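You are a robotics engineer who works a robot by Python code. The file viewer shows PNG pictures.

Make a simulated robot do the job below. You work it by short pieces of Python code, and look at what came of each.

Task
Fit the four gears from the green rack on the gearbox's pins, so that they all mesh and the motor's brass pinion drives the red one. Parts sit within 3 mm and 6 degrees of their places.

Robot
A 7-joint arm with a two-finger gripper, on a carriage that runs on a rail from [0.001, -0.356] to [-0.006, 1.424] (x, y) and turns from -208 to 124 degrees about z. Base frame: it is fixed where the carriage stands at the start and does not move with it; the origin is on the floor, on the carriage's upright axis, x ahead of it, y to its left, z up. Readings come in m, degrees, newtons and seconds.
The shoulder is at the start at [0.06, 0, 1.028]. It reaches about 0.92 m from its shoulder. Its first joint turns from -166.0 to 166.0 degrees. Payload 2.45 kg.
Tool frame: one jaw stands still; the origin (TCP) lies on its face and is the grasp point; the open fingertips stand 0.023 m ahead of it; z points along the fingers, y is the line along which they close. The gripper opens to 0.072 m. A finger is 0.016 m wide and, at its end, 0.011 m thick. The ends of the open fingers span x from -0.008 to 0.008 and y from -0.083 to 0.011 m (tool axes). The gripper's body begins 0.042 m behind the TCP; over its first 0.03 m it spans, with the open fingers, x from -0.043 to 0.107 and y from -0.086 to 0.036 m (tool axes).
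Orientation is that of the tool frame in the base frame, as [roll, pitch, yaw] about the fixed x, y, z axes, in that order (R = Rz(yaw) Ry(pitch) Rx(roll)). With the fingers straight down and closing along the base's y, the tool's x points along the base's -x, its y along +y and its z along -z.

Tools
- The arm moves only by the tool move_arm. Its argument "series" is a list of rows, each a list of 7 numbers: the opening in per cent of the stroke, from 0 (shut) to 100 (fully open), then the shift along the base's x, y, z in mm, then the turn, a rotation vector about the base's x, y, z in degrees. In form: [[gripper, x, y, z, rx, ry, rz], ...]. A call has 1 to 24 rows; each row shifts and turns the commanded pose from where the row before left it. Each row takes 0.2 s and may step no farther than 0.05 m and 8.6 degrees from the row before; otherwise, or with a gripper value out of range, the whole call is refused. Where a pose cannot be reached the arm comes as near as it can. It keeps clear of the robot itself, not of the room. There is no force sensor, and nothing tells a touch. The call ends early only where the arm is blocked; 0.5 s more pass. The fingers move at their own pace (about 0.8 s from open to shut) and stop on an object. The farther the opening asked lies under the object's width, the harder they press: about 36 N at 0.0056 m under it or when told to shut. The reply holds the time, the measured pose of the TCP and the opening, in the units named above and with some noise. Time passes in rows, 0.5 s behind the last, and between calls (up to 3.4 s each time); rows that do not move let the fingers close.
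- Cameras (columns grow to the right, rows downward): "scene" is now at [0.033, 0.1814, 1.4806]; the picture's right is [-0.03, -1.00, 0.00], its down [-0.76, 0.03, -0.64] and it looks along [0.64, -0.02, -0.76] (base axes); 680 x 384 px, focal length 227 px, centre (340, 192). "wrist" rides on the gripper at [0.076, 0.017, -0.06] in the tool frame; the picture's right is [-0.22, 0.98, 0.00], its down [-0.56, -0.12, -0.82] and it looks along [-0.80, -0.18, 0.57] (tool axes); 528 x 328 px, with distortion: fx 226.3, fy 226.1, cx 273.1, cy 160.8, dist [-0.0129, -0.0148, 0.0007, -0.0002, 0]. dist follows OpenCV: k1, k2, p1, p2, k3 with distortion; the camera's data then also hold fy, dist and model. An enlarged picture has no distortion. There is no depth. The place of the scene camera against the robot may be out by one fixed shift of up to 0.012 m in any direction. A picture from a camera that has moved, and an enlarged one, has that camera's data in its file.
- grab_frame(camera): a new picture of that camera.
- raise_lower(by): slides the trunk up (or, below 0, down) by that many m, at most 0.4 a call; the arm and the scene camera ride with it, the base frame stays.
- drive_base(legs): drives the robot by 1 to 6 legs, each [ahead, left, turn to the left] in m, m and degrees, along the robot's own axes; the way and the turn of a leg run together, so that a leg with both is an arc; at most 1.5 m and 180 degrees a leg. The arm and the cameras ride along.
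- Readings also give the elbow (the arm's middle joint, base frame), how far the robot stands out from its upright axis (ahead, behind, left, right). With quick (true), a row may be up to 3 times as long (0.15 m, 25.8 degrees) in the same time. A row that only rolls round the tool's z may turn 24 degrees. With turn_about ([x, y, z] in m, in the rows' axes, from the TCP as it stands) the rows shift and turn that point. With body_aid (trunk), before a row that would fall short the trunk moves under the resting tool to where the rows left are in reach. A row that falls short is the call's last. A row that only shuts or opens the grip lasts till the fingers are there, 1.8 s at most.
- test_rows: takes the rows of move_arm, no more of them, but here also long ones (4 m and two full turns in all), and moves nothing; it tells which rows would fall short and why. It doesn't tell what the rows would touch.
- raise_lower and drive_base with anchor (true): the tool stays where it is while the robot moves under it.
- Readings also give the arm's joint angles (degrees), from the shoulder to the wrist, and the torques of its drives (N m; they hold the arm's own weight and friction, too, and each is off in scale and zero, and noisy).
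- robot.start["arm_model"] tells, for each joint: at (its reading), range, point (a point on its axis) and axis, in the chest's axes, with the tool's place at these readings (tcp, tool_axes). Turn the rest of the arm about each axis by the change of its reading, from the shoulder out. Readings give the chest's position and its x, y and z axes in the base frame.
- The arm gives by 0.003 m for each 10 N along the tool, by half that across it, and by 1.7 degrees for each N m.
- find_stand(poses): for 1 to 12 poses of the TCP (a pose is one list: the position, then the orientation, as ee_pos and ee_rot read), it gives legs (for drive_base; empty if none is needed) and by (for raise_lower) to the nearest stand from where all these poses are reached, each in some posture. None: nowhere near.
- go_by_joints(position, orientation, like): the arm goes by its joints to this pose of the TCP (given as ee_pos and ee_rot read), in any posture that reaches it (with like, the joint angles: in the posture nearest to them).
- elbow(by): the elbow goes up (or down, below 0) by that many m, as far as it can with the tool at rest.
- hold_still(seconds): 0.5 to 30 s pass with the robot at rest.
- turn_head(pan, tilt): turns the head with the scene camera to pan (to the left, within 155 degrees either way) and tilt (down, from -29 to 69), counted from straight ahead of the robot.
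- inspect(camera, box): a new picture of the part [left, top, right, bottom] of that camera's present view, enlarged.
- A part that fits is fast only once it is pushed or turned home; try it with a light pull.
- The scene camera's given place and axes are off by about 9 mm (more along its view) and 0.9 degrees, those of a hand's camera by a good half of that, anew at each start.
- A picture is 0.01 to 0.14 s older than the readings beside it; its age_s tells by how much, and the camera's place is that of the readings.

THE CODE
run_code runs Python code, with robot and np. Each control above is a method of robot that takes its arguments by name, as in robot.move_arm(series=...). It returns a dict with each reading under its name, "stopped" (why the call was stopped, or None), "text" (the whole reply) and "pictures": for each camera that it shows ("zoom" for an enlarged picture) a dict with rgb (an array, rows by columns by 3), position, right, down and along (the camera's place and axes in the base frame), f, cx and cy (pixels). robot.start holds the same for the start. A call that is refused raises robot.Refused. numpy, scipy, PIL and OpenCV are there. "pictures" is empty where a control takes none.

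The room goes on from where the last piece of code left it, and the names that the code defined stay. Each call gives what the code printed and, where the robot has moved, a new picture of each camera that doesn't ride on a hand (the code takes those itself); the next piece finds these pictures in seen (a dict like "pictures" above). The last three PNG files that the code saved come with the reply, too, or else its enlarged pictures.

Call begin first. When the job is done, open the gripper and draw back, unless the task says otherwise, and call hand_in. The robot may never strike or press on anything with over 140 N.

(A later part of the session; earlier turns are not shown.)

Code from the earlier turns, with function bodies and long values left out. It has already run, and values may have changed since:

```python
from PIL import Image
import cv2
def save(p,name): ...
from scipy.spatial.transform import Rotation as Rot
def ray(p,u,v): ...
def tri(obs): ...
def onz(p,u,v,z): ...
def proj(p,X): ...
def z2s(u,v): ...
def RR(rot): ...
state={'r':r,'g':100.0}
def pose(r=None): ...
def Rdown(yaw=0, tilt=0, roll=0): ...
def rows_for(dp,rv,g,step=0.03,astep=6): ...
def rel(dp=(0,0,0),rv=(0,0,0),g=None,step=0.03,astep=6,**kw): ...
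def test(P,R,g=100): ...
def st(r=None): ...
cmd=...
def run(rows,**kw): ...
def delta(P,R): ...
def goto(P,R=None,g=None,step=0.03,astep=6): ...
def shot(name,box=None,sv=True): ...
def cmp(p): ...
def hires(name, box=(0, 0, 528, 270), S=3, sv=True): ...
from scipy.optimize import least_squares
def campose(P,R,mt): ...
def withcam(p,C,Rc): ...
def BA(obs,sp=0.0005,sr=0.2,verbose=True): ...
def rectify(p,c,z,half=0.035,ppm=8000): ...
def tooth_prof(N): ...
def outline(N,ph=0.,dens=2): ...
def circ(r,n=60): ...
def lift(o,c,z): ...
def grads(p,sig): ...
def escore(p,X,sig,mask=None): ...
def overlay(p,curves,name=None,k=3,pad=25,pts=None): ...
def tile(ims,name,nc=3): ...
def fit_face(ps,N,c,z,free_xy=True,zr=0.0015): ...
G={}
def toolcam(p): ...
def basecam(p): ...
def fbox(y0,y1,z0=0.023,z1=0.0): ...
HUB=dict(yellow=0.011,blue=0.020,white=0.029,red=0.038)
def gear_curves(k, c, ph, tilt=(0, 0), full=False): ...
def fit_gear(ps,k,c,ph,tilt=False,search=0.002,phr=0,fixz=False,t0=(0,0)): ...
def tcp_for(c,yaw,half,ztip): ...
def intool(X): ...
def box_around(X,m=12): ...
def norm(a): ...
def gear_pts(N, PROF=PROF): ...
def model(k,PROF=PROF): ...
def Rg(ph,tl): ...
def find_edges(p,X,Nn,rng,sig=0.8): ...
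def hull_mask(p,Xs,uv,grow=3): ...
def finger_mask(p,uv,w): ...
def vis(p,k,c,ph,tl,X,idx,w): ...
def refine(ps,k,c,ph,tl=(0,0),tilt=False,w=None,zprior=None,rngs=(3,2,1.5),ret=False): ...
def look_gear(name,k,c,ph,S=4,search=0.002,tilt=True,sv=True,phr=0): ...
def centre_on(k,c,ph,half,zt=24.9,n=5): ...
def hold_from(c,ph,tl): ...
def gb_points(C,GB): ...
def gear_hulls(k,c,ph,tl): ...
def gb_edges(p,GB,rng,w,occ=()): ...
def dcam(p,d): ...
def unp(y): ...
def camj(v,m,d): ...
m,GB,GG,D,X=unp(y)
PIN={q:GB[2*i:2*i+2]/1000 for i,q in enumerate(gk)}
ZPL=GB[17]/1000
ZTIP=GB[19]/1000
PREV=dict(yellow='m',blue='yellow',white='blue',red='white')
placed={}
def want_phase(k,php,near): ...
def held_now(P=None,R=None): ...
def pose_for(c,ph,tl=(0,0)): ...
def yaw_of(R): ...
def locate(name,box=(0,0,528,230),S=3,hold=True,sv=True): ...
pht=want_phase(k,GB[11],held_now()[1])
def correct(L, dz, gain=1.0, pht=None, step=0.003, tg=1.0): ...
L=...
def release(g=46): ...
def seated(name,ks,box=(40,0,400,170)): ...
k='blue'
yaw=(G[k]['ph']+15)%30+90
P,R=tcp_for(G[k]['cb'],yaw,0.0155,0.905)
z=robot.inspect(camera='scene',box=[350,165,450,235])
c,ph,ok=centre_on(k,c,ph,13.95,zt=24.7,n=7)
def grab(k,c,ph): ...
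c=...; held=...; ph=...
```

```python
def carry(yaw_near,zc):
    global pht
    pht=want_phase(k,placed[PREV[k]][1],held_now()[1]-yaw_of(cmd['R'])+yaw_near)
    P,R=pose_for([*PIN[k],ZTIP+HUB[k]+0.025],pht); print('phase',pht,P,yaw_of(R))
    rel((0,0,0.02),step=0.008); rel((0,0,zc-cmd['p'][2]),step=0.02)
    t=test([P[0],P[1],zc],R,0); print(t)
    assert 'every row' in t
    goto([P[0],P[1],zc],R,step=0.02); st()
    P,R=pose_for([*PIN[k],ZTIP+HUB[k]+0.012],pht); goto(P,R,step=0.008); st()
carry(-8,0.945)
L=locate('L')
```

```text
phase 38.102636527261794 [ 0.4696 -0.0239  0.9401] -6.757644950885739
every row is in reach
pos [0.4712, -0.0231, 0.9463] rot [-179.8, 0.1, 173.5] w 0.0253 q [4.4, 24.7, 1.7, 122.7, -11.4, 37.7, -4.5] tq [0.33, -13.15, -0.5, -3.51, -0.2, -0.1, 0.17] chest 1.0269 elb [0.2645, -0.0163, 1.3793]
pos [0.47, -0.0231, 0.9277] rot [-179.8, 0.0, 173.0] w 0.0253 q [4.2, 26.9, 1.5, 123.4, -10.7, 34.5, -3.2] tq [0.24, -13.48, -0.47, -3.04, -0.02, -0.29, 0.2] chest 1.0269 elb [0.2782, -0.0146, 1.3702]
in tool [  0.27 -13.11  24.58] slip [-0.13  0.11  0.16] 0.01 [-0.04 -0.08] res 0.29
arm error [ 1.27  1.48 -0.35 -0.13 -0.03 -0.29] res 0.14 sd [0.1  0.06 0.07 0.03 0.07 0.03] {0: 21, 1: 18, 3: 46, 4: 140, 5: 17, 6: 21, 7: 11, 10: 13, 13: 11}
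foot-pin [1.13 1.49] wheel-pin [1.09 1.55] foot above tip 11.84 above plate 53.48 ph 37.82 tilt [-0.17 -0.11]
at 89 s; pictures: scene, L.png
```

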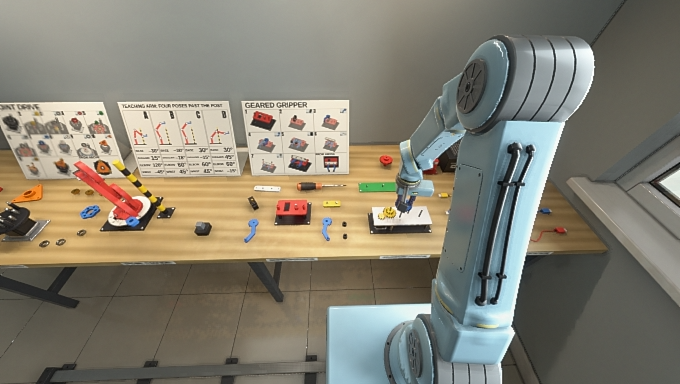

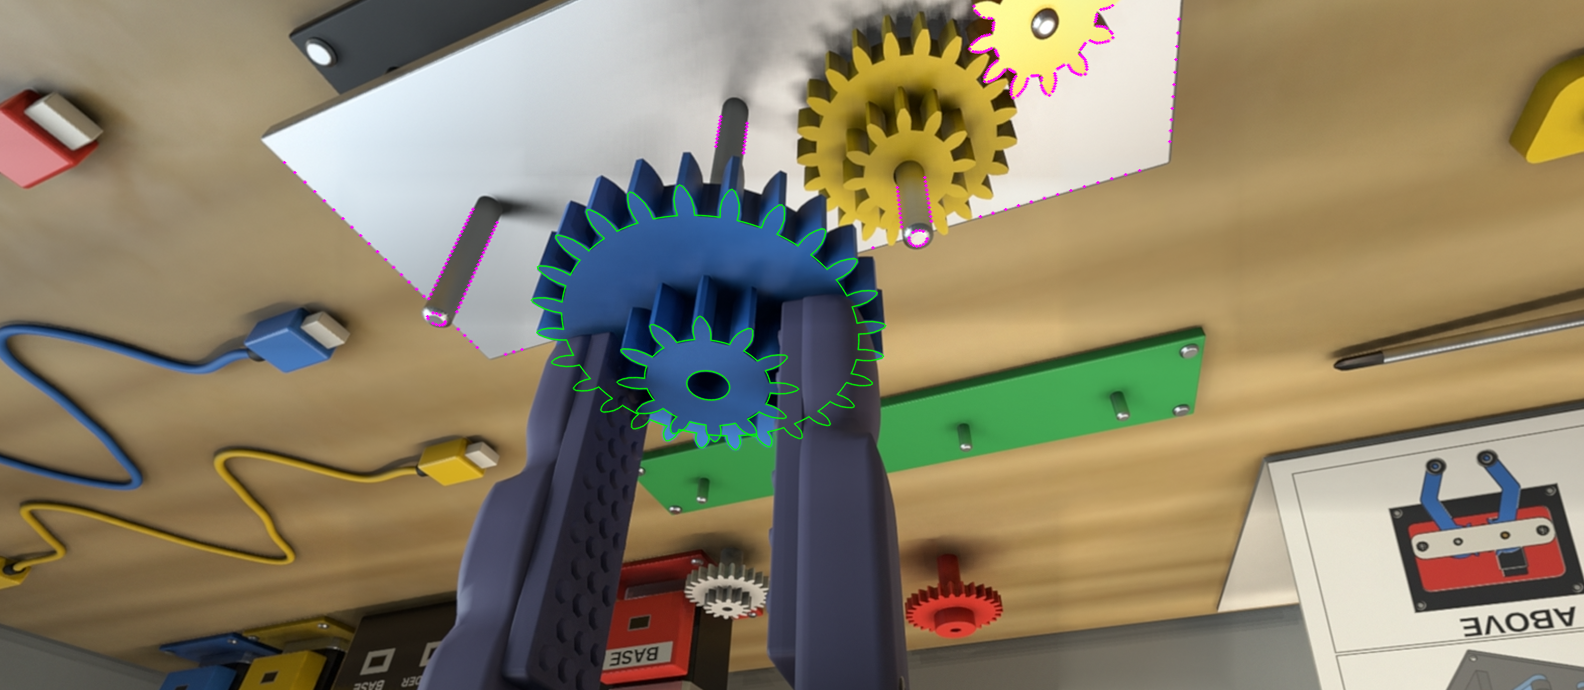

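```python
BOX=(70,0,410,175)
def home_in(L,n=7):
    global held
    held=hold_from(L['c1'],L['ph1'],L['tl1'])
    for i in range(n):
        h=(L['foot'][2]-ZTIP); e=np.linalg.norm(L['foot'][:2]-PIN[k])
        if e<0.00035 and h<0.0025: return L,True
        dz=h-0.005 if h>0.007 else min(0.0012,max(0,h-0.0016))
        correct(L,-dz,gain=0.6,pht=pht,tg=0.5)
        L=locate('L',box=BOX)
    return L,False
L,ok=home_in(L); print(ok)
```

```text
in tool [  0.28 -13.12  24.61] slip [-0.01 -0.   -0.02] -0.01 [0.04 0.06] res 0.27
arm error [ 0.7   1.32 -0.67 -0.18 -0.16  0.11] res 0.14 sd [0.09 0.06 0.07 0.03 0.06 0.03] {0: 21, 1: 10, 3: 46, 4: 173, 5: 19, 6: 21, 7: 13, 10: 14, 13: 12}
foot-pin [0.05 0.37] wheel-pin [-0.    0.42] foot above tip 4.67 above plate 46.30 ph 38.37 tilt [-0.13 -0.14]
in tool [  0.28 -13.12  24.61] slip [-0.01 -0.   -0.02] -0.01 [0.04 0.07] res 0.26
arm error [ 0.64  1.59 -0.55 -0.22 -0.19  0.26] res 0.15 sd [0.09 0.06 0.06 0.03 0.07 0.03] {0: 21, 1: 8, 3: 46, 4: 177, 5: 18, 6: 21, 7: 13, 10: 14, 13: 10}
foot-pin [0.03 0.38] wheel-pin [-0.01  0.42] foot above tip 3.60 above plate 45.24 ph 38.37 tilt [-0.14 -0.12]
in tool [  0.27 -13.12  24.61] slip [-0.01 -0.01 -0.03] -0.01 [0.04 0.07] res 0.26
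arm error [ 0.64  0.98 -0.49 -0.25 -0.24 -0.06] res 0.15 sd [0.08 0.06 0.06 0.03 0.07 0.03] {0: 21, 1: 7, 3: 46, 4: 175, 5: 18, 6: 21, 7: 13, 10: 14, 13: 10}
foot-pin [-0.01 -0.5 ] wheel-pin [-0.05 -0.45] foot above tip 2.46 above plate 44.09 ph 37.88 tilt [-0.12 -0.14]
in tool [  0.28 -13.12  24.61] slip [-0.01 -0.   -0.02] -0.02 [0.04 0.1 ] res 0.26
arm error [ 0.65  0.59 -0.79 -0.3  -0.28 -0.2 ] res 0.15 sd [0.08 0.06 0.06 0.03 0.07 0.03] {0: 22, 1: 6, 3: 46, 4: 175, 5: 18, 6: 21, 7: 13, 10: 14, 13: 10}
foot-pin [ 0.   -0.62] wheel-pin [-0.04 -0.58] foot above tip 1.31 above plate 42.95 ph 37.87 tilt [-0.13 -0.11]
in tool [  0.28 -13.12  24.61] slip [-0.01 -0.01 -0.03] -0.02 [0.05 0.09] res 0.25
arm error [ 0.67  1.29 -0.86 -0.34 -0.32 -0.34] res 0.15 sd [0.08 0.06 0.07 0.03 0.07 0.03] {0: 21, 1: 6, 3: 46, 4: 177, 5: 18, 6: 21, 7: 13, 10: 14, 13: 9}
foot-pin [0.04 0.42] wheel-pin [-0.01  0.46] foot above tip 1.25 above plate 42.88 ph 37.87 tilt [-0.12 -0.12]
in tool [  0.28 -13.12  24.61] slip [-0.01 -0.01 -0.03] -0.03 [0.03 0.1 ] res 0.25
arm error [ 1.31  2.03 -0.98 -0.05 -0.   -0.21] res 0.15 sd [0.08 0.06 0.06 0.03 0.07 0.03] {0: 21, 1: 5, 3: 46, 4: 181, 5: 17, 6: 21, 7: 13, 10: 14, 13: 11}
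foot-pin [0.44 1.1 ] wheel-pin [0.53 1.04] foot above tip 1.06 above plate 42.70 ph 38.13 tilt [0.18 0.24]
in tool [  0.27 -13.13  24.62] slip [-0.01 -0.01 -0.04] -0.03 [0.03 0.1 ] res 0.26
arm error [ 1.24  1.78 -0.42 -0.02  0.02 -0.19] res 0.15 sd [0.08 0.06 0.07 0.03 0.06 0.03] {0: 21, 1: 5, 3: 46, 4: 179, 5: 18, 6: 21, 7: 13, 10: 14, 13: 11}
foot-pin [0.07 0.23] wheel-pin [0.14 0.17] foot above tip 1.61 above plate 43.25 ph 38.13 tilt [0.17 0.2 ]
False
at 93 s; pictures: scene, L.png
```

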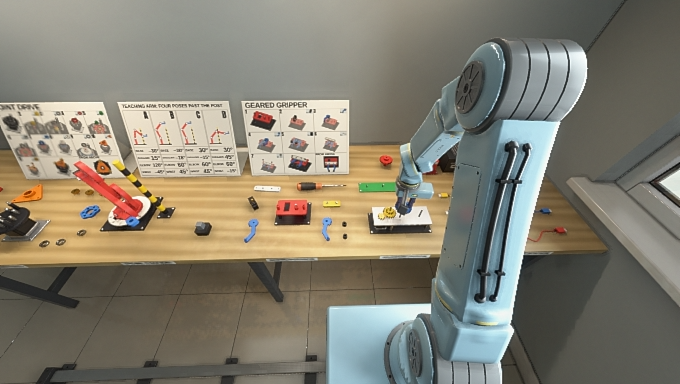

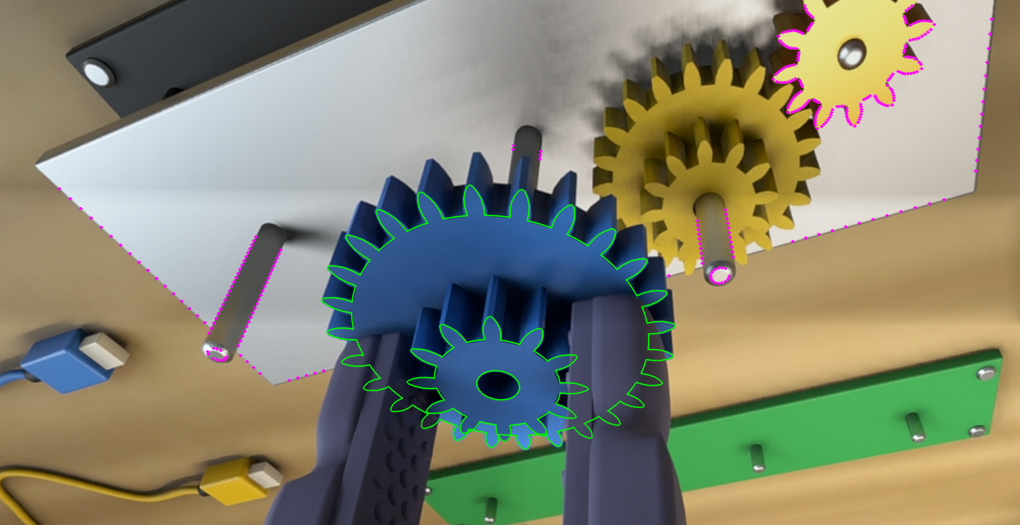

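```python
def slide(L,hs):
    # sink to the given heights of the foot above the plate; stop when the gear lags or slips
    for h in hs:
        dz=h-(L['foot'][2]-ZPL)
        correct(L,dz,gain=0.4,pht=pht,step=0.0015,tg=0.4); st()
        L=locate('L',box=(70,0,410,200))
        if L['foot'][2]-ZPL>h+0.0016 or np.linalg.norm(L['c1']-held_now()[0])>0.0006: print('LAG'); return L,False
    return L,True
rel((0,0,-0.0055),step=0.001); st()
L=locate('L',box=BOX)
if L['foot'][2]-ZTIP<-0.0026:
    L,ok=slide(L,[0.030,0.020,0.0105]); print(ok,pht)
```

```text
pos [0.4701, -0.0244, 0.9133] rot [-180.0, -0.2, 173.4] w 0.0253 q [4.8, 28.6, 1.8, 124.1, -9.9, 31.9, -3.2] tq [0.24, -13.32, -0.46, -2.59, 0.08, -0.14, 0.23] chest 1.0269 elb [0.2885, -0.0164, 1.3645]
in tool [  0.28 -13.12  24.62] slip [-0.02 -0.01 -0.03] -0.03 [0.05 0.13] res 0.24
arm error [ 0.71  1.78  0.4  -0.05 -0.07 -0.16] res 0.17 sd [0.07 0.06 0.06 0.03 0.06 0.03] {0: 21, 3: 46, 4: 213, 5: 17, 6: 21, 7: 14, 10: 14, 13: 11}
foot-pin [-0.4   0.22] wheel-pin [-0.35  0.17] foot above tip -3.06 above plate 38.58 ph 38.17 tilt [0.15 0.13]
pos [0.4696, -0.0242, 0.9057] rot [-180.0, -0.3, 173.4] w 0.0253 q [4.7, 29.8, 1.7, 124.3, -9.5, 30.4, -2.8] tq [0.49, -13.78, -0.39, -2.7, 0.01, -0.26, 0.22] chest 1.0269 elb [0.2955, -0.0205, 1.3648]
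in tool [  0.32 -13.09  24.58] slip [-0.05  0.02  0.  ] -0.02 [0.06 0.14] res 0.26
arm error [ 0.82  1.83  0.1   0.   -0.01 -0.15] res 0.19 sd [0.07 0.05 0.06 0.03 0.07 0.03] {0: 22, 3: 46, 4: 243, 5: 16, 6: 21, 7: 12, 10: 13, 13: 10}
foot-pin [-0.21  0.26] wheel-pin [-0.15  0.2 ] foot above tip -11.91 above plate 29.72 ph 38.16 tilt [0.19 0.18]
pos [0.4684, -0.0248, 0.8936] rot [-180.0, -0.3, 173.4] w 0.0253 q [4.7, 31.2, 1.6, 124.5, -9.1, 28.5, -2.2] tq [0.34, -13.99, -0.41, -2.66, 0.01, -0.25, 0.18] chest 1.0269 elb [0.3023, -0.0197, 1.352]
in tool [  0.29 -13.1   24.61] slip [-0.02  0.02 -0.02] 0.0 [0.06 0.12] res 0.24
arm error [ 0.75  1.62 -0.94  0.1   0.07 -0.08] res 0.2 sd [0.05 0.05 0.07 0.04 0.06 0.03] {0: 22, 3: 46, 4: 248, 5: 16, 6: 21, 7: 2, 10: 13, 13: 12}
foot-pin [-0.23  0.03] wheel-pin [-0.16 -0.06] foot above tip -22.72 above plate 18.92 ph 38.23 tilt [0.26 0.21]
pos [0.4687, -0.0244, 0.8858] rot [-180.0, -0.3, 173.4] w 0.0253 q [4.6, 32.2, 1.5, 124.7, -8.8, 27.2, -1.8] tq [0.52, -14.23, -0.35, -2.52, 0.01, -0.26, 0.2] chest 1.0269 elb [0.3068, -0.0181, 1.3509]
in tool [  0.28 -13.11  24.6 ] slip [-0.01  0.01 -0.02] -0.01 [0.06 0.1 ] res 0.22
arm error [ 0.59  1.68  0.08  0.14  0.13 -0.05] res 0.2 sd [0.05 0.04 0.07 0.04 0.06 0.03] {0: 22, 3: 46, 4: 248, 5: 15, 6: 19, 10: 12, 11: 15, 13: 9}
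foot-pin [-0.35  0.12] wheel-pin [-0.27  0.03] foot above tip -30.13 above plate 11.51 ph 38.20 tilt [0.25 0.22]
True 38.102636527261794
at 100 s; pictures: scene, L.png
```

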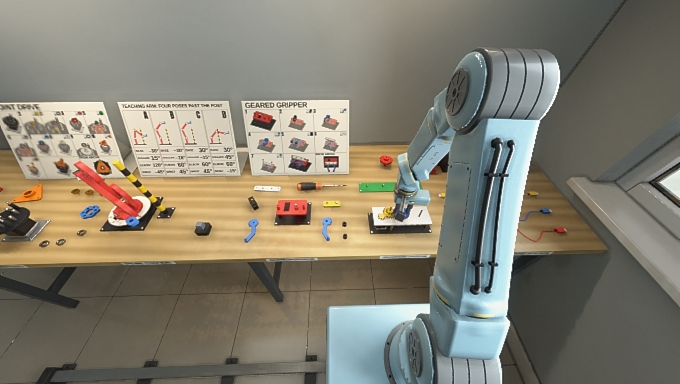

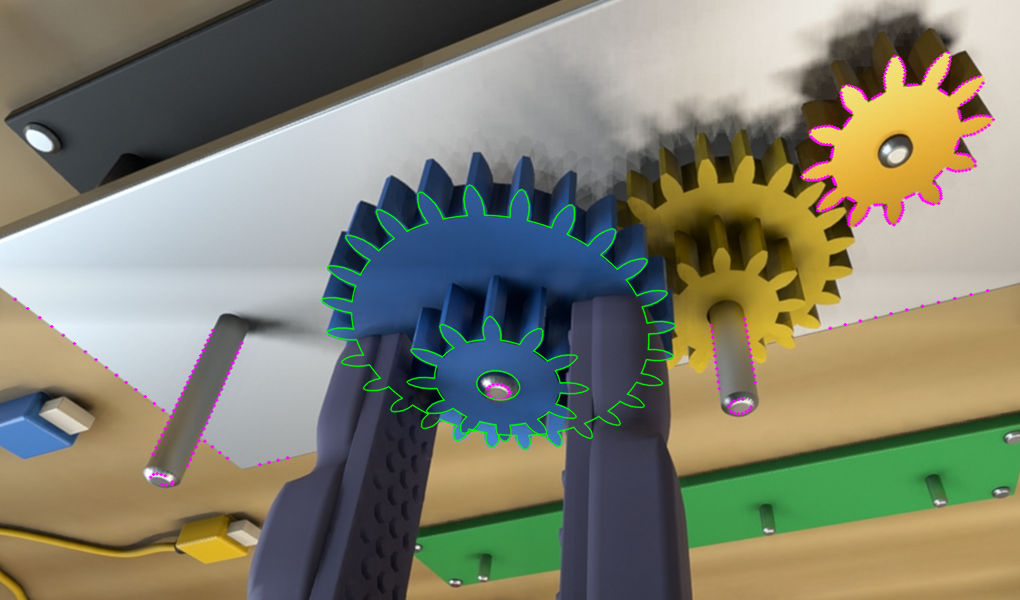

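```python
L,ok=slide(L,[0.005,0.0002]); print(ok)
if ok and L['foot'][2]-ZPL<0.0012:
    placed[k]=(L['c'],L['ph']); release(); seated('S',['yellow','blue'],box=(70,0,440,175))
```

```text
pos [0.4698, -0.0246, 0.879] rot [-180.0, -0.3, 173.4] w 0.0253 q [4.5, 33.1, 1.5, 124.8, -8.5, 26.0, -1.5] tq [0.24, -14.02, -0.41, -2.33, 0.01, -0.27, 0.22] chest 1.0269 elb [0.3153, -0.018, 1.3466]
in tool [  0.31 -13.1   24.58] slip [-0.04  0.01  0.  ] -0.02 [0.07 0.1 ] res 0.22
arm error [0.7  1.62 0.11 0.25 0.21 0.04] res 0.16 sd [0.04 0.05 0.08 0.04 0.06 0.04] {0: 10, 1: 3, 3: 46, 4: 202, 5: 15, 6: 18, 10: 15, 11: 6, 13: 10}
foot-pin [-0.17  0.12] wheel-pin [-0.08  0.  ] foot above tip -36.61 above plate 5.03 ph 38.23 tilt [0.33 0.26]
pos [0.4694, -0.0234, 0.8749] rot [-180.0, -0.3, 173.4] w 0.0253 q [4.5, 33.7, 1.4, 124.9, -8.4, 25.2, -1.2] tq [0.25, -14.75, -0.46, -2.3, -0.13, -0.15, 0.19] chest 1.0269 elb [0.3147, -0.0172, 1.3443]
in tool [  0.32 -13.08  24.56] slip [-0.05  0.04  0.03] 0.01 [0.09 0.1 ] res 0.21
arm error [ 1.88 -0.51 -1.26  0.34  0.13  0.16] res 0.23 sd [0.07 0.07 0.11 0.06 0.08 0.06] {0: 13, 1: 3, 3: 46, 4: 71, 5: 17, 6: 17, 10: 10, 11: 6, 13: 5}
foot-pin [ 1.13 -1.93] wheel-pin [ 1.18 -2.07] foot above tip -42.80 above plate -1.16 ph 38.33 tilt [0.38 0.13]
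True
pos [0.4689, -0.0236, 0.8748] rot [-180.0, 0.2, 173.3] w 0.0322 q [4.2, 33.6, 1.3, 125.1, -8.2, 24.5, -0.8] tq [0.18, -14.72, -0.75, -2.31, -0.16, -0.12, 0.2] chest 1.0269 elb [0.3146, -0.0174, 1.344]
pos [0.4694, -0.024, 0.9208] rot [179.9, 0.1, 173.3] w 0.0322 q [4.6, 27.5, 1.6, 124.1, -10.0, 32.8, -3.4] tq [0.39, -13.44, -0.25, -2.97, -0.15, -0.17, 0.13] chest 1.0269 elb [0.2807, -0.0189, 1.3702]
arm error [-0.06  0.66 -0.17  0.1  -0.28 -0.08] res 0.13 sd [0.07 0.05 0.06 0.03 0.05 0.02] {0: 21, 1: 12, 2: 35, 3: 46, 4: 173, 5: 37, 6: 21, 7: 13, 10: 14, 11: 12, 12: 11, 13: 11}
yellow off pin [-0.13 -0.31] foot above plate 0.00 ph 141.60 tilt [-0.01  0.32] res 0.23
blue off pin [ 0.04 -0.31] foot above plate 0.08 ph 37.73 tilt [0.1  0.14] res 0.21
at 105 s; pictures: scene, L.png, S.png
```

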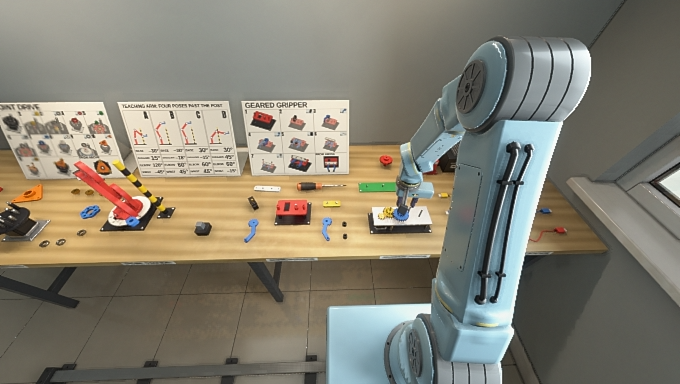

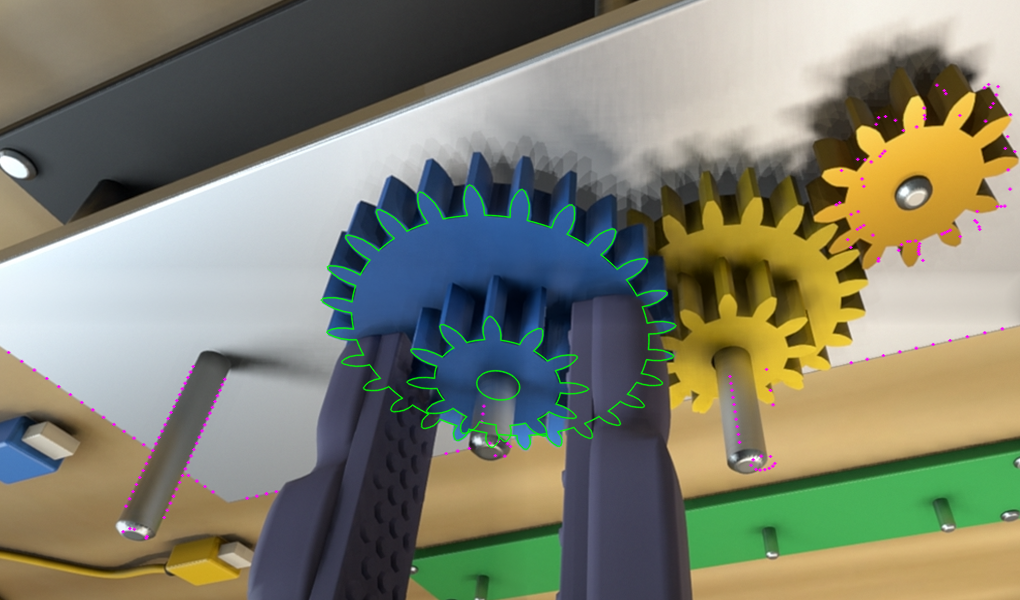

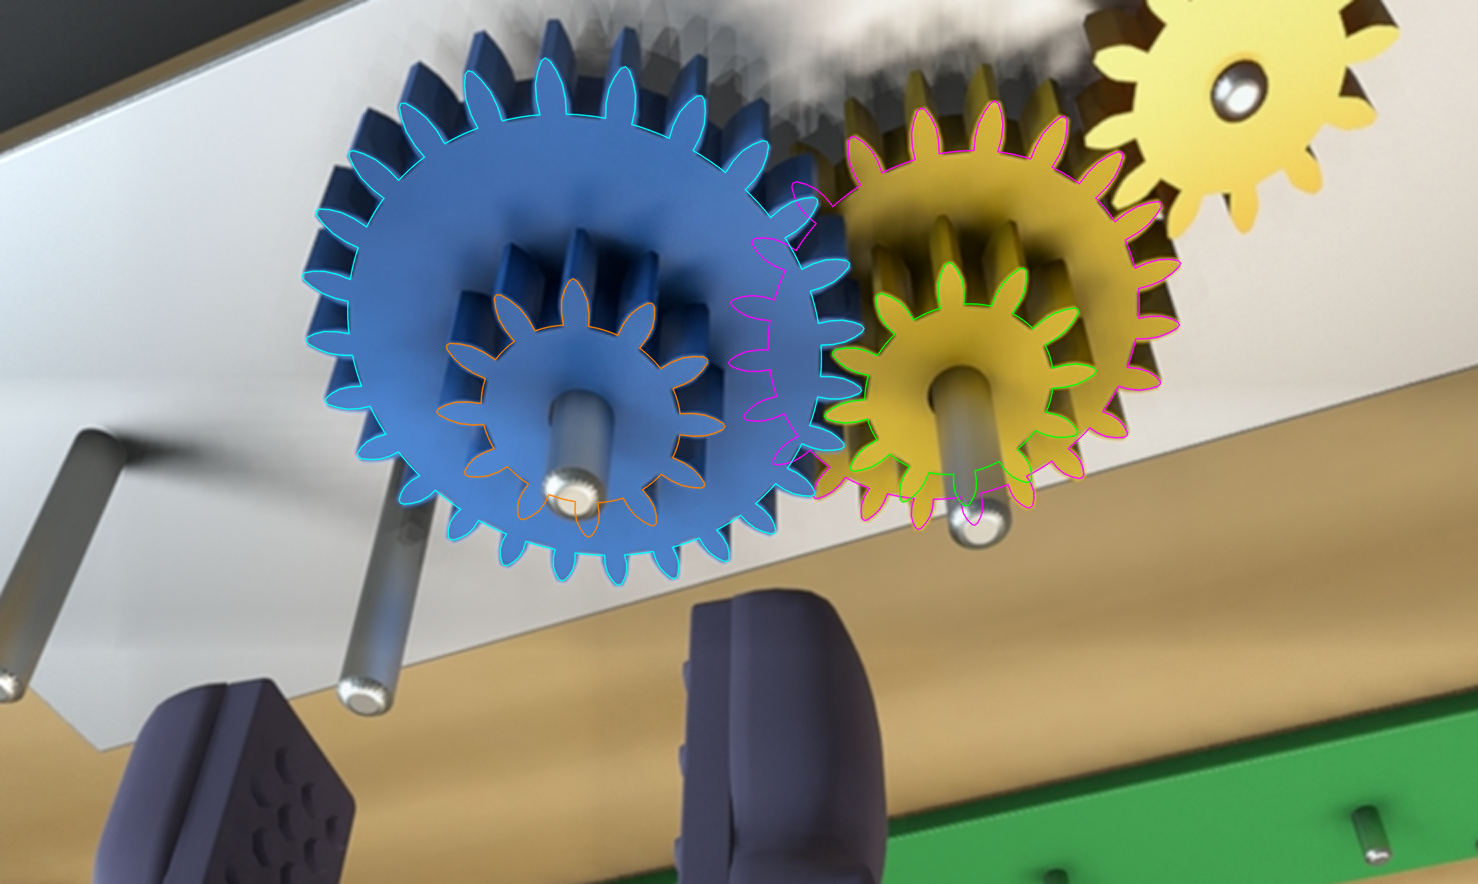

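```python
lastd={'d':np.zeros(6)}
def locate(name,box=(0,0,528,230),S=3,hold=True,sv=True):
    p0=basecam(hires(name,box=box,S=S,sv=False)); grads(p0,0.8); w=state['r']['grip_width']
    occ=[h for q,(cc,pq) in placed.items() for h in gear_hulls(q,cc,pq,(0,0))]
    if hold:
        c,ph,tl=held_now(); c1,ph1,tl1,sc=refine([p0],k,c,ph,tl,tilt=True,w=w,rngs=(4,2,1.5))
        print('in tool',intool(c1).round(2),'slip',((c1-c)*1000).round(2),round(ph1-ph,2),(tl1-tl).round(2),'res',round(sc,2)); occ+=gear_hulls(k,c1,ph1,tl1)
    sols=[]
    for d in [lastd['d'],np.zeros(6)]+[np.r_[a,b,-0.5,0,0,0] for a in(-1,1) for b in(-1.2,1.2)]:
        for rng in(10,7,4,2,1.5):
            e,n,wt=gb_edges(dcam(p0,d),GB,rng,w,occ)
            def res(d):
                p=dcam(p0,d); return np.r_[(((proj(p,gb_points(p['position'],GB)[0])-e)*n).sum(1)*wt)[wt>0],d/[1,1,1,.25,.25,.25]*0.7]
            s=least_squares(res,d,loss='soft_l1',f_scale=0.4); d=s.x
        sols.append((wt.sum(),d,wt,s))
    _,d,wt,s=max(sols,key=lambda t:t[0]); lastd['d']=d
    p=dcam(p0,d); I=gb_points(p['position'],GB)[2]
    print('arm error',d.round(2),'res',np.median(abs(s.fun)).round(2),'sd',(0.7*np.sqrt(np.diag(np.linalg.inv(s.jac.T@s.jac)))).round(2),{int(i):int(((I==i)&(wt>0)).sum()) for i in np.unique(I[wt>0])})
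    out=dict(p=p,d=d)
    im=p['rgb'].copy(); uv=proj(p,gb_points(p['position'],GB)[0])
    for (u,v),ww in zip(uv,wt):
        if ww>0: cv2.circle(im,(int(u*16),int(v*16)),16,(255,0,255),-1,cv2.LINE_AA,4)
    if hold:
        Rd=Rot.from_rotvec(np.radians(d[3:])); c2=cmd['p']+d[:3]/1000+Rd.apply(c1-cmd['p']); ph2=ph1+d[5]; tl2=tl1+d[3:5]
        foot=c2+Rg(ph2,tl2).apply([0,0,-HUB[k]]); out.update(c=c2,ph=ph2,tl=tl2,foot=foot,c1=c1,ph1=ph1,tl1=tl1)
        print('foot-pin',((foot[:2]-PIN[k])*1000).round(2),'wheel-pin',((c2[:2]-PIN[k])*1000).round(2),'foot above tip %.2f above plate %.2f'%((foot[2]-ZTIP)*1000,(foot[2]-ZPL)*1000),'ph %.2f'%ph2,'tilt',tl2.round(2))
        for cc in gear_curves(k,c2,ph2,tl2): cv2.polylines(im,[(proj(p,cc)*16).astype(np.int32)],True,(0,255,0),1,cv2.LINE_AA,4)
    if sv: Image.fromarray(im).save(name+'.png')
    return out
k='white'; yaw=(G[k]['ph']+15)%30-90; print(yaw)
rel((0,0,0.02))
P,R=tcp_for(G[k]['cb'],yaw,0.0155,0.905); t=test(P,R,48); print(t); assert 'every row' in t
goto(P,R,g=48); st()
goto(*tcp_for(G[k]['cb'],yaw,0.0155,G[k]['cb'][2]+0.05),step=0.012); st()
shot('t2')
z=robot.inspect(camera='scene',box=[375,120,475,190]); save(z['pictures']['zoom'],'sc.png')
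```

```text
-74.11466011558397
every row is in reach
pos [0.7492, -0.1599, 0.9307] rot [179.7, 0.0, 106.0] w 0.0348 q [8.5, 65.8, -15.2, 40.7, -11.6, 88.7, 29.2] tq [0.63, -22.94, -1.74, -5.17, -0.2, -0.02, 0.22] chest 1.0291 elb [0.4402, -0.0687, 1.1615]
pos [0.749, -0.1606, 0.8826] rot [179.8, 0.1, 106.0] w 0.0348 q [8.5, 68.6, -14.5, 42.9, -9.2, 82.4, 31.4] tq [0.29, -23.98, -1.68, -4.74, -0.05, -0.12, 0.19] chest 1.0291 elb [0.4471, -0.0655, 1.1409]
at 110 s; pictures: scene, t2.png, sc.png
```

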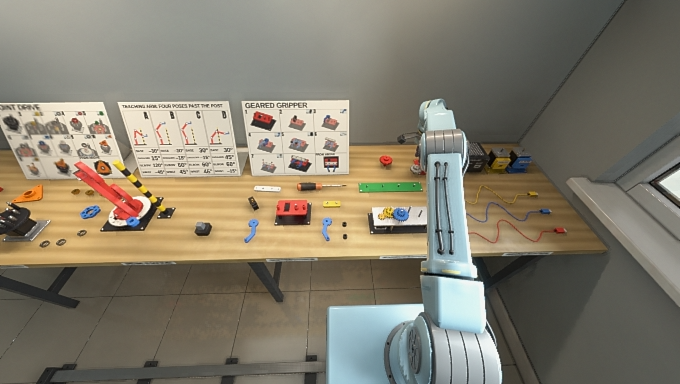

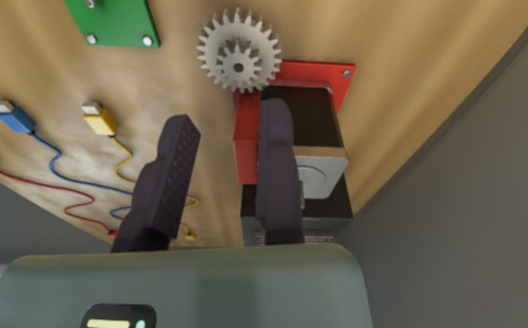

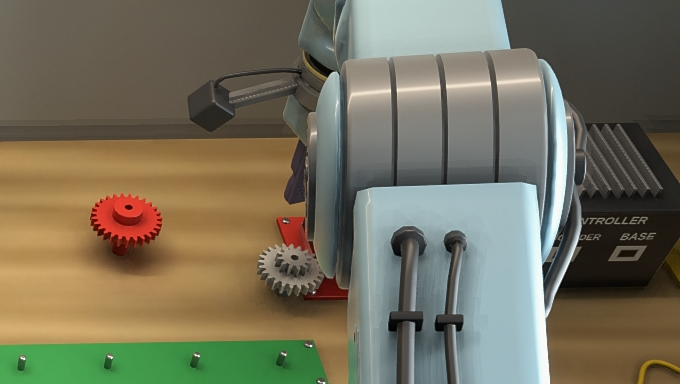

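```python
goto(*tcp_for(G[k]['cb'],yaw,0.0155,G[k]['cb'][2]+0.016),step=0.008); st()
c,ph,tl,p=look_gear('u1',k,G[k]['cb'],G[k]['ph'],search=0.003)
shot('t2')
```

```text
pos [0.7509, -0.1615, 0.8483] rot [179.7, 0.1, 106.0] w 0.0348 q [8.7, 71.3, -14.0, 42.9, -7.9, 79.0, 32.6] tq [0.25, -23.43, -1.66, -5.05, -0.12, -0.04, 0.21] chest 1.029 elb [0.4472, -0.0695, 1.1224]
white c [ 731.63 -166.63  806.34] ph 30.78 tilt [0.06 0.07] res 0.154 in tool [  1.05 -17.14  40.7 ]
at 112 s; pictures: scene, u1.png, t2.png
```

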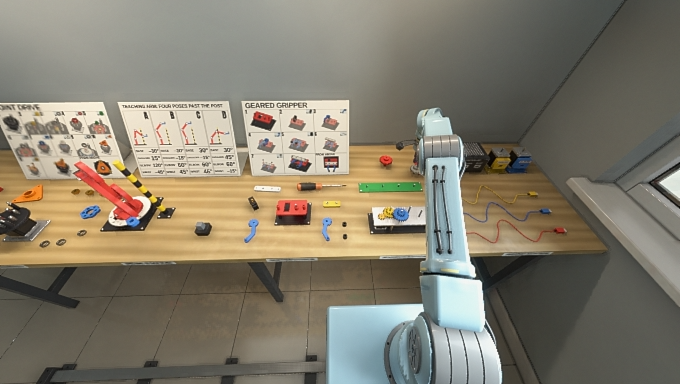

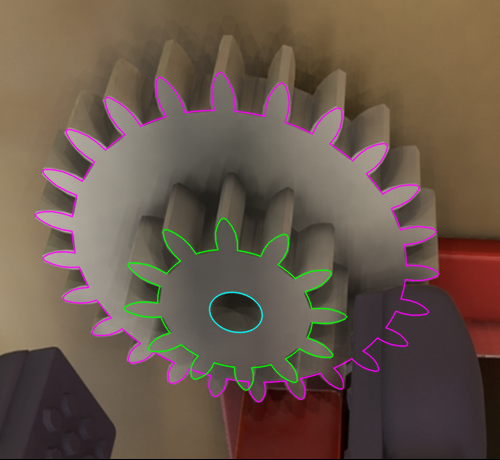

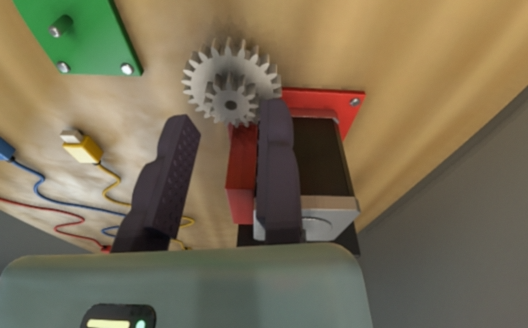

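```python
goto(*tcp_for(c,yaw,0.0157,c[2]+0.012),step=0.003)
c,ph,tl,p=look_gear('u2',k,c,ph,sv=False)
goto(*tcp_for(c,yaw,0.0155,c[2]+0.004),step=0.003); st()
c,ph,tl,p=look_gear('u2',k,c,ph,sv=False)
c,ph,ok=centre_on(k,c,ph,14.0,zt=24.7,n=7)
if ok:
    c,ph,tl,p=grab(k,c,ph); held=hold_from(c,ph,tl)
```

```text
white c [ 731.87 -166.25  806.87] ph 30.77 tilt [0.05 0.02] res 0.167 in tool [  0.3  -15.36  34.47]
pos [0.7474, -0.1622, 0.8361] rot [179.8, 0.0, 106.0] w 0.0348 q [8.6, 71.9, -13.8, 44.1, -7.1, 76.8, 33.2] tq [0.75, -24.33, -1.97, -5.03, -0.14, -0.11, 0.2] chest 1.029 elb [0.4491, -0.067, 1.1185]
white c [ 732.02 -167.31  807.25] ph 30.76 tilt [ 0.01 -0.02] res 0.17 in tool [ -1.06 -15.64  26.62]
white c [ 732.5  -166.9   807.01] ph 30.78 tilt [ 0.01 -0.  ] res 0.172 in tool [ -0.16 -14.09  25.71]
white c [ 732.3  -167.24  806.16] ph 30.76 tilt [0.01 0.03] res 0.164 in tool [ -0.34 -14.32  25.96]
white c [ 732.2  -167.48  806.41] ph 30.76 tilt [0.04 0.03] res 0.181 in tool [ -0.34 -14.29  24.95]
pos [0.7459, -0.1617, 0.8341] rot [179.8, 0.0, 106.0] w 0.0253 q [8.7, 71.8, -13.7, 44.6, -6.9, 76.2, 33.3] tq [0.54, -24.13, -1.81, -5.01, -0.1, -0.13, 0.17] chest 1.029 elb [0.4514, -0.069, 1.1181]
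white c [ 733.22 -167.2   806.61] ph 30.76 tilt [0.06 0.03] res 0.171 in tool [ -0.35 -13.24  24.75]
pos [0.7459, -0.1619, 0.8407] rot [179.8, 0.1, 106.0] w 0.0253 q [8.6, 71.1, -13.8, 45.1, -7.0, 76.5, 33.1] tq [0.49, -23.78, -1.9, -4.8, -0.08, -0.11, 0.17] chest 1.029 elb [0.4506, -0.0662, 1.1241]
white c [ 733.22 -167.22  812.6 ] ph 30.76 tilt [0.03 0.02] res 0.192 in tool [ -0.37 -13.25  24.76]
at 116 s; pictures: scene, u6.png
```

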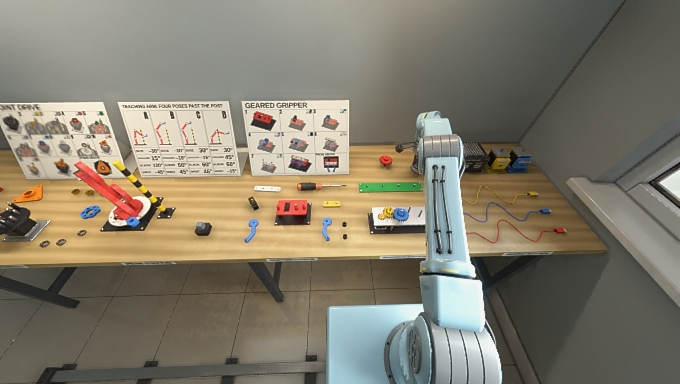

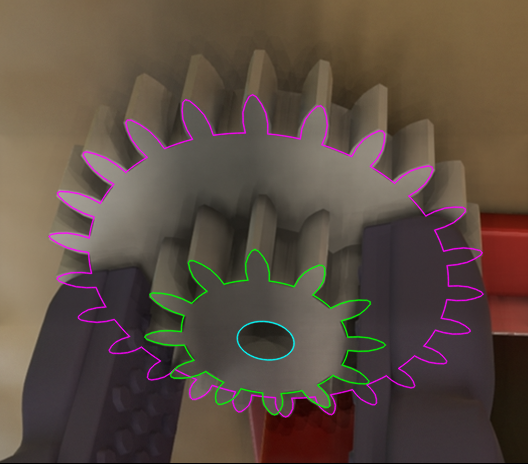

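```python
rel((-0.008,0.015,0.008),step=0.005); rel((-0.025,0.015,0.01),step=0.008)
carry(8,0.955)
L=locate('L')
```

```text
phase 117.7857959090907 [ 0.4805 -0.0567  0.9492] 12.9097376725468
every row is in reach
pos [0.482, -0.0553, 0.9563] rot [179.8, -0.1, -167.1] w 0.0253 q [13.6, 25.2, 7.7, 119.5, -16.0, 41.5, -26.0] tq [0.9, -14.03, 0.11, -3.73, -0.03, -0.19, 0.13] chest 1.029 elb [0.2614, -0.0443, 1.3789]
pos [0.481, -0.0547, 0.9382] rot [179.8, 0.0, -167.1] w 0.0253 q [13.3, 27.2, 7.3, 120.4, -15.5, 38.1, -24.6] tq [0.23, -13.88, -0.14, -3.21, -0.13, -0.33, 0.2] chest 1.029 elb [0.2757, -0.046, 1.371]
in tool [ -0.28 -13.2   24.66] slip [-0.1   0.02  0.1 ] -0.05 [0.01 0.02] res 0.22
arm error [ 1.06  1.88  1.08  0.03  0.05 -0.13] res 0.13 sd [0.1  0.06 0.05 0.03 0.06 0.02] {0: 22, 1: 8, 2: 36, 3: 46, 4: 127, 5: 30, 6: 16, 7: 16, 10: 15, 11: 11, 13: 15}
foot-pin [0.88 1.93] wheel-pin [0.91 1.91] foot above tip 13.17 above plate 54.81 ph 117.61 tilt [0.04 0.07]
at 125 s; pictures: scene, L.png
```

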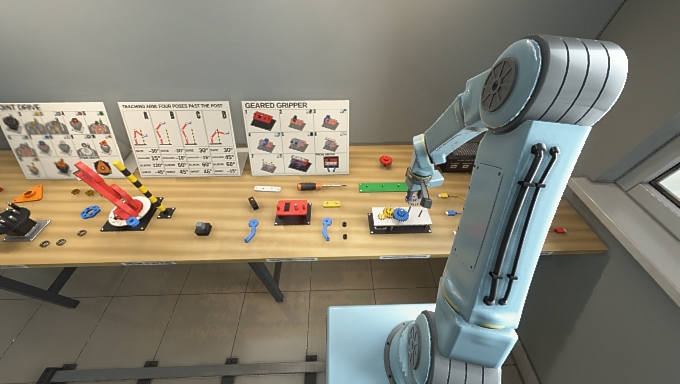

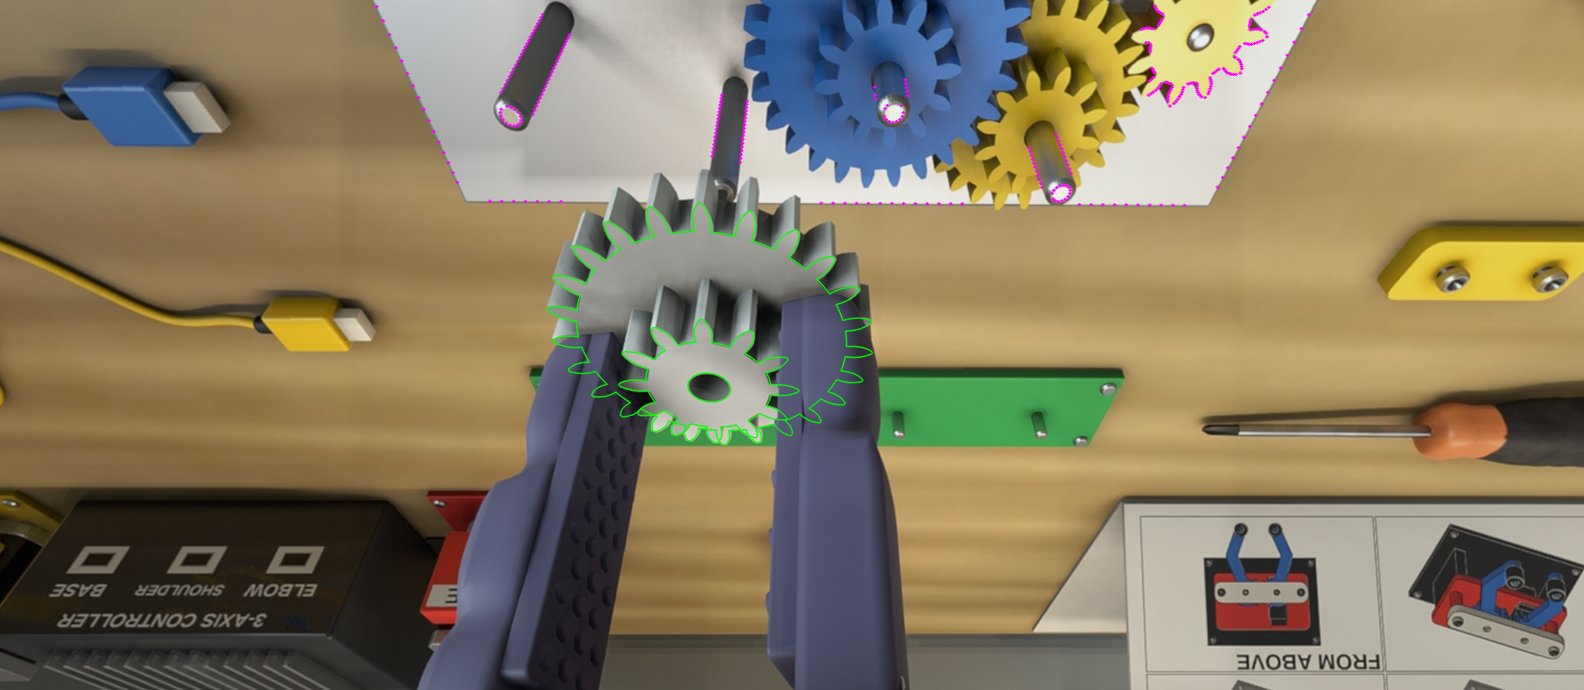

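```python
BOX=(110,0,450,175)
def home_in(L,n=7):
    global held
    held=hold_from(L['c1'],L['ph1'],L['tl1'])
    for i in range(n+1):
        h=(L['foot'][2]-ZTIP); e=np.linalg.norm(L['foot'][:2]-PIN[k])
        if e<0.00045 and h<0.0035: return L,True
        if i==n: break
        dz=h-0.005 if h>0.007 else min(0.0015,max(0,h-0.0018))
        correct(L,-dz,gain=0.55,pht=pht,tg=0.5)
        L=locate('L',box=BOX)
    return L,False
L,ok=home_in(L); print(ok)
```

```text
in tool [ -0.3  -13.22  24.7 ] slip [ 0.02 -0.01 -0.04] -0.01 [-0.01  0.03] res 0.24
arm error [ 0.82  1.66  0.87  0.04  0.03 -0.18] res 0.14 sd [0.09 0.05 0.04 0.03 0.06 0.02] {0: 22, 1: 9, 2: 24, 3: 46, 4: 176, 5: 27, 6: 17, 7: 18, 10: 13, 11: 12, 13: 15}
foot-pin [0.15 0.64] wheel-pin [0.19 0.63] foot above tip 4.74 above plate 46.38 ph 117.65 tilt [0.03 0.07]
in tool [ -0.31 -13.22  24.71] slip [ 0.03 -0.02 -0.05] -0.01 [-0.01  0.02] res 0.25
arm error [ 1.16  1.67 -0.14  0.05  0.05 -0.23] res 0.15 sd [0.08 0.05 0.04 0.03 0.06 0.02] {0: 22, 1: 9, 2: 23, 3: 46, 4: 181, 5: 27, 6: 17, 7: 17, 10: 15, 11: 11, 13: 14}
foot-pin [0.39 0.31] wheel-pin [0.42 0.29] foot above tip 2.22 above plate 43.86 ph 117.67 tilt [0.03 0.05]
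in tool [ -0.3  -13.22  24.7 ] slip [ 0.03 -0.01 -0.04] -0.0 [-0.01  0.02] res 0.25
arm error [ 1.28  1.88  0.41  0.05  0.05 -0.31] res 0.16 sd [0.09 0.06 0.04 0.03 0.06 0.03] {0: 22, 1: 10, 2: 22, 3: 46, 4: 187, 5: 27, 6: 17, 7: 17, 10: 15, 11: 11, 13: 15}
foot-pin [0.26 0.35] wheel-pin [0.28 0.34] foot above tip 2.37 above plate 44.00 ph 117.67 tilt [0.02 0.04]
True
at 127 s; pictures: scene, L.png
```

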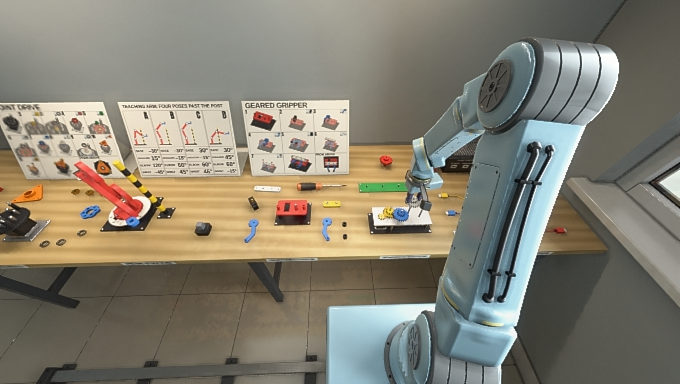

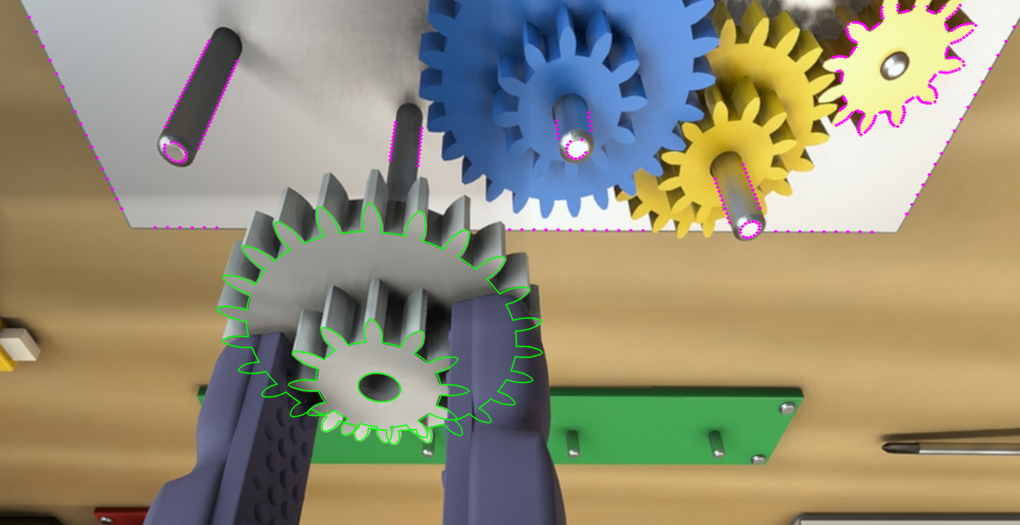

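```python
def slide(L,hs):
    for h in hs:
        dz=h-(L['foot'][2]-ZPL)
        correct(L,dz,gain=0.4,pht=pht,step=0.0015,tg=0.4); st()
        L=locate('L',box=(BOX[0],0,BOX[2],200))
        if L['foot'][2]-ZPL>h+0.0016 or np.linalg.norm(L['c1']-held_now()[0])>0.0006: print('LAG'); return L,False
    return L,True
rel((-0.0002,-0.0002,-0.006),step=0.001); st()
L=locate('L',box=BOX)
if L['foot'][2]-ZTIP<-0.0024:
    L,ok=slide(L,[0.030,0.020,0.0105]); print(ok,pht)
```

```text
pos [0.4793, -0.0562, 0.9213] rot [179.8, -0.1, -167.1] w 0.0253 q [13.2, 29.1, 6.9, 121.1, -15.2, 35.1, -23.7] tq [0.68, -14.09, 0.08, -3.21, -0.03, -0.3, 0.13] chest 1.029 elb [0.2819, -0.0486, 1.3645]
in tool [ -0.29 -13.21  24.7 ] slip [ 0.02 -0.01 -0.03] -0.0 [-0.02  0.01] res 0.25
arm error [ 1.37  1.51  0.79  0.04  0.06 -0.33] res 0.15 sd [0.08 0.05 0.04 0.03 0.05 0.02] {0: 22, 1: 9, 2: 13, 3: 46, 4: 208, 5: 26, 6: 18, 7: 15, 10: 15, 11: 12, 13: 14}
foot-pin [ 0.13 -0.23] wheel-pin [ 0.15 -0.23] foot above tip -3.26 above plate 38.38 ph 117.64 tilt [0.01 0.05]
pos [0.48, -0.0565, 0.9128] rot [179.7, 0.0, -166.5] w 0.0253 q [13.2, 30.1, 6.8, 121.5, -15.1, 33.4, -23.4] tq [0.26, -14.21, -0.12, -2.96, -0.06, -0.21, 0.2] chest 1.029 elb [0.2898, -0.0502, 1.3607]
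in tool [ -0.27 -13.21  24.65] slip [-0.01 -0.01  0.01] 0.01 [ 0.01 -0.09] res 0.24
arm error [ 0.83  1.56  0.43  0.06 -0.02  0.14] res 0.18 sd [0.07 0.05 0.04 0.03 0.05 0.03] {0: 22, 1: 9, 2: 2, 3: 46, 4: 218, 5: 24, 6: 16, 7: 13, 10: 14, 11: 12, 13: 14}
foot-pin [-0.26 -0.03] wheel-pin [-0.33 -0.05] foot above tip -11.94 above plate 29.70 ph 118.18 tilt [ 0.05 -0.15]
pos [0.4799, -0.0573, 0.9038] rot [179.7, 0.0, -166.5] w 0.0253 q [12.9, 31.2, 6.5, 121.8, -15.0, 31.8, -22.7] tq [0.3, -14.38, -0.01, -2.87, -0.06, -0.31, 0.21] chest 1.029 elb [0.2981, -0.0506, 1.3561]
in tool [ -0.26 -13.2   24.64] slip [-0.02 -0.    0.03] 0.0 [ 0.02 -0.09] res 0.25
arm error [0.79 1.42 0.6  0.05 0.01 0.29] res 0.2 sd [0.06 0.05 0.04 0.03 0.06 0.03] {0: 22, 1: 9, 3: 46, 4: 201, 5: 20, 6: 14, 7: 11, 10: 14, 11: 13, 13: 12}
foot-pin [-0.18 -0.14] wheel-pin [-0.23 -0.16] foot above tip -21.45 above plate 20.18 ph 118.17 tilt [ 0.05 -0.09]
pos [0.4796, -0.0569, 0.8932] rot [179.8, 0.0, -167.0] w 0.0253 q [12.6, 32.5, 6.1, 122.0, -14.6, 30.0, -21.7] tq [0.63, -14.57, -0.06, -2.9, -0.11, -0.31, 0.16] chest 1.029 elb [0.3065, -0.0531, 1.3491]
in tool [ -0.27 -13.19  24.66] slip [-0.01  0.    0.  ] 0.02 [ 0.03 -0.04] res 0.24
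arm error [ 1.05  1.19 -0.1   0.07  0.02 -0.08] res 0.23 sd [0.05 0.04 0.04 0.03 0.06 0.03] {0: 22, 1: 8, 3: 46, 4: 153, 5: 19, 6: 11, 7: 7, 10: 13, 11: 13, 13: 11}
foot-pin [ 0.05 -0.3 ] wheel-pin [ 0.04 -0.34] foot above tip -31.87 above plate 9.77 ph 117.67 tilt [ 0.07 -0.02]
True 117.7857959090907
at 134 s; pictures: scene, L.png
```

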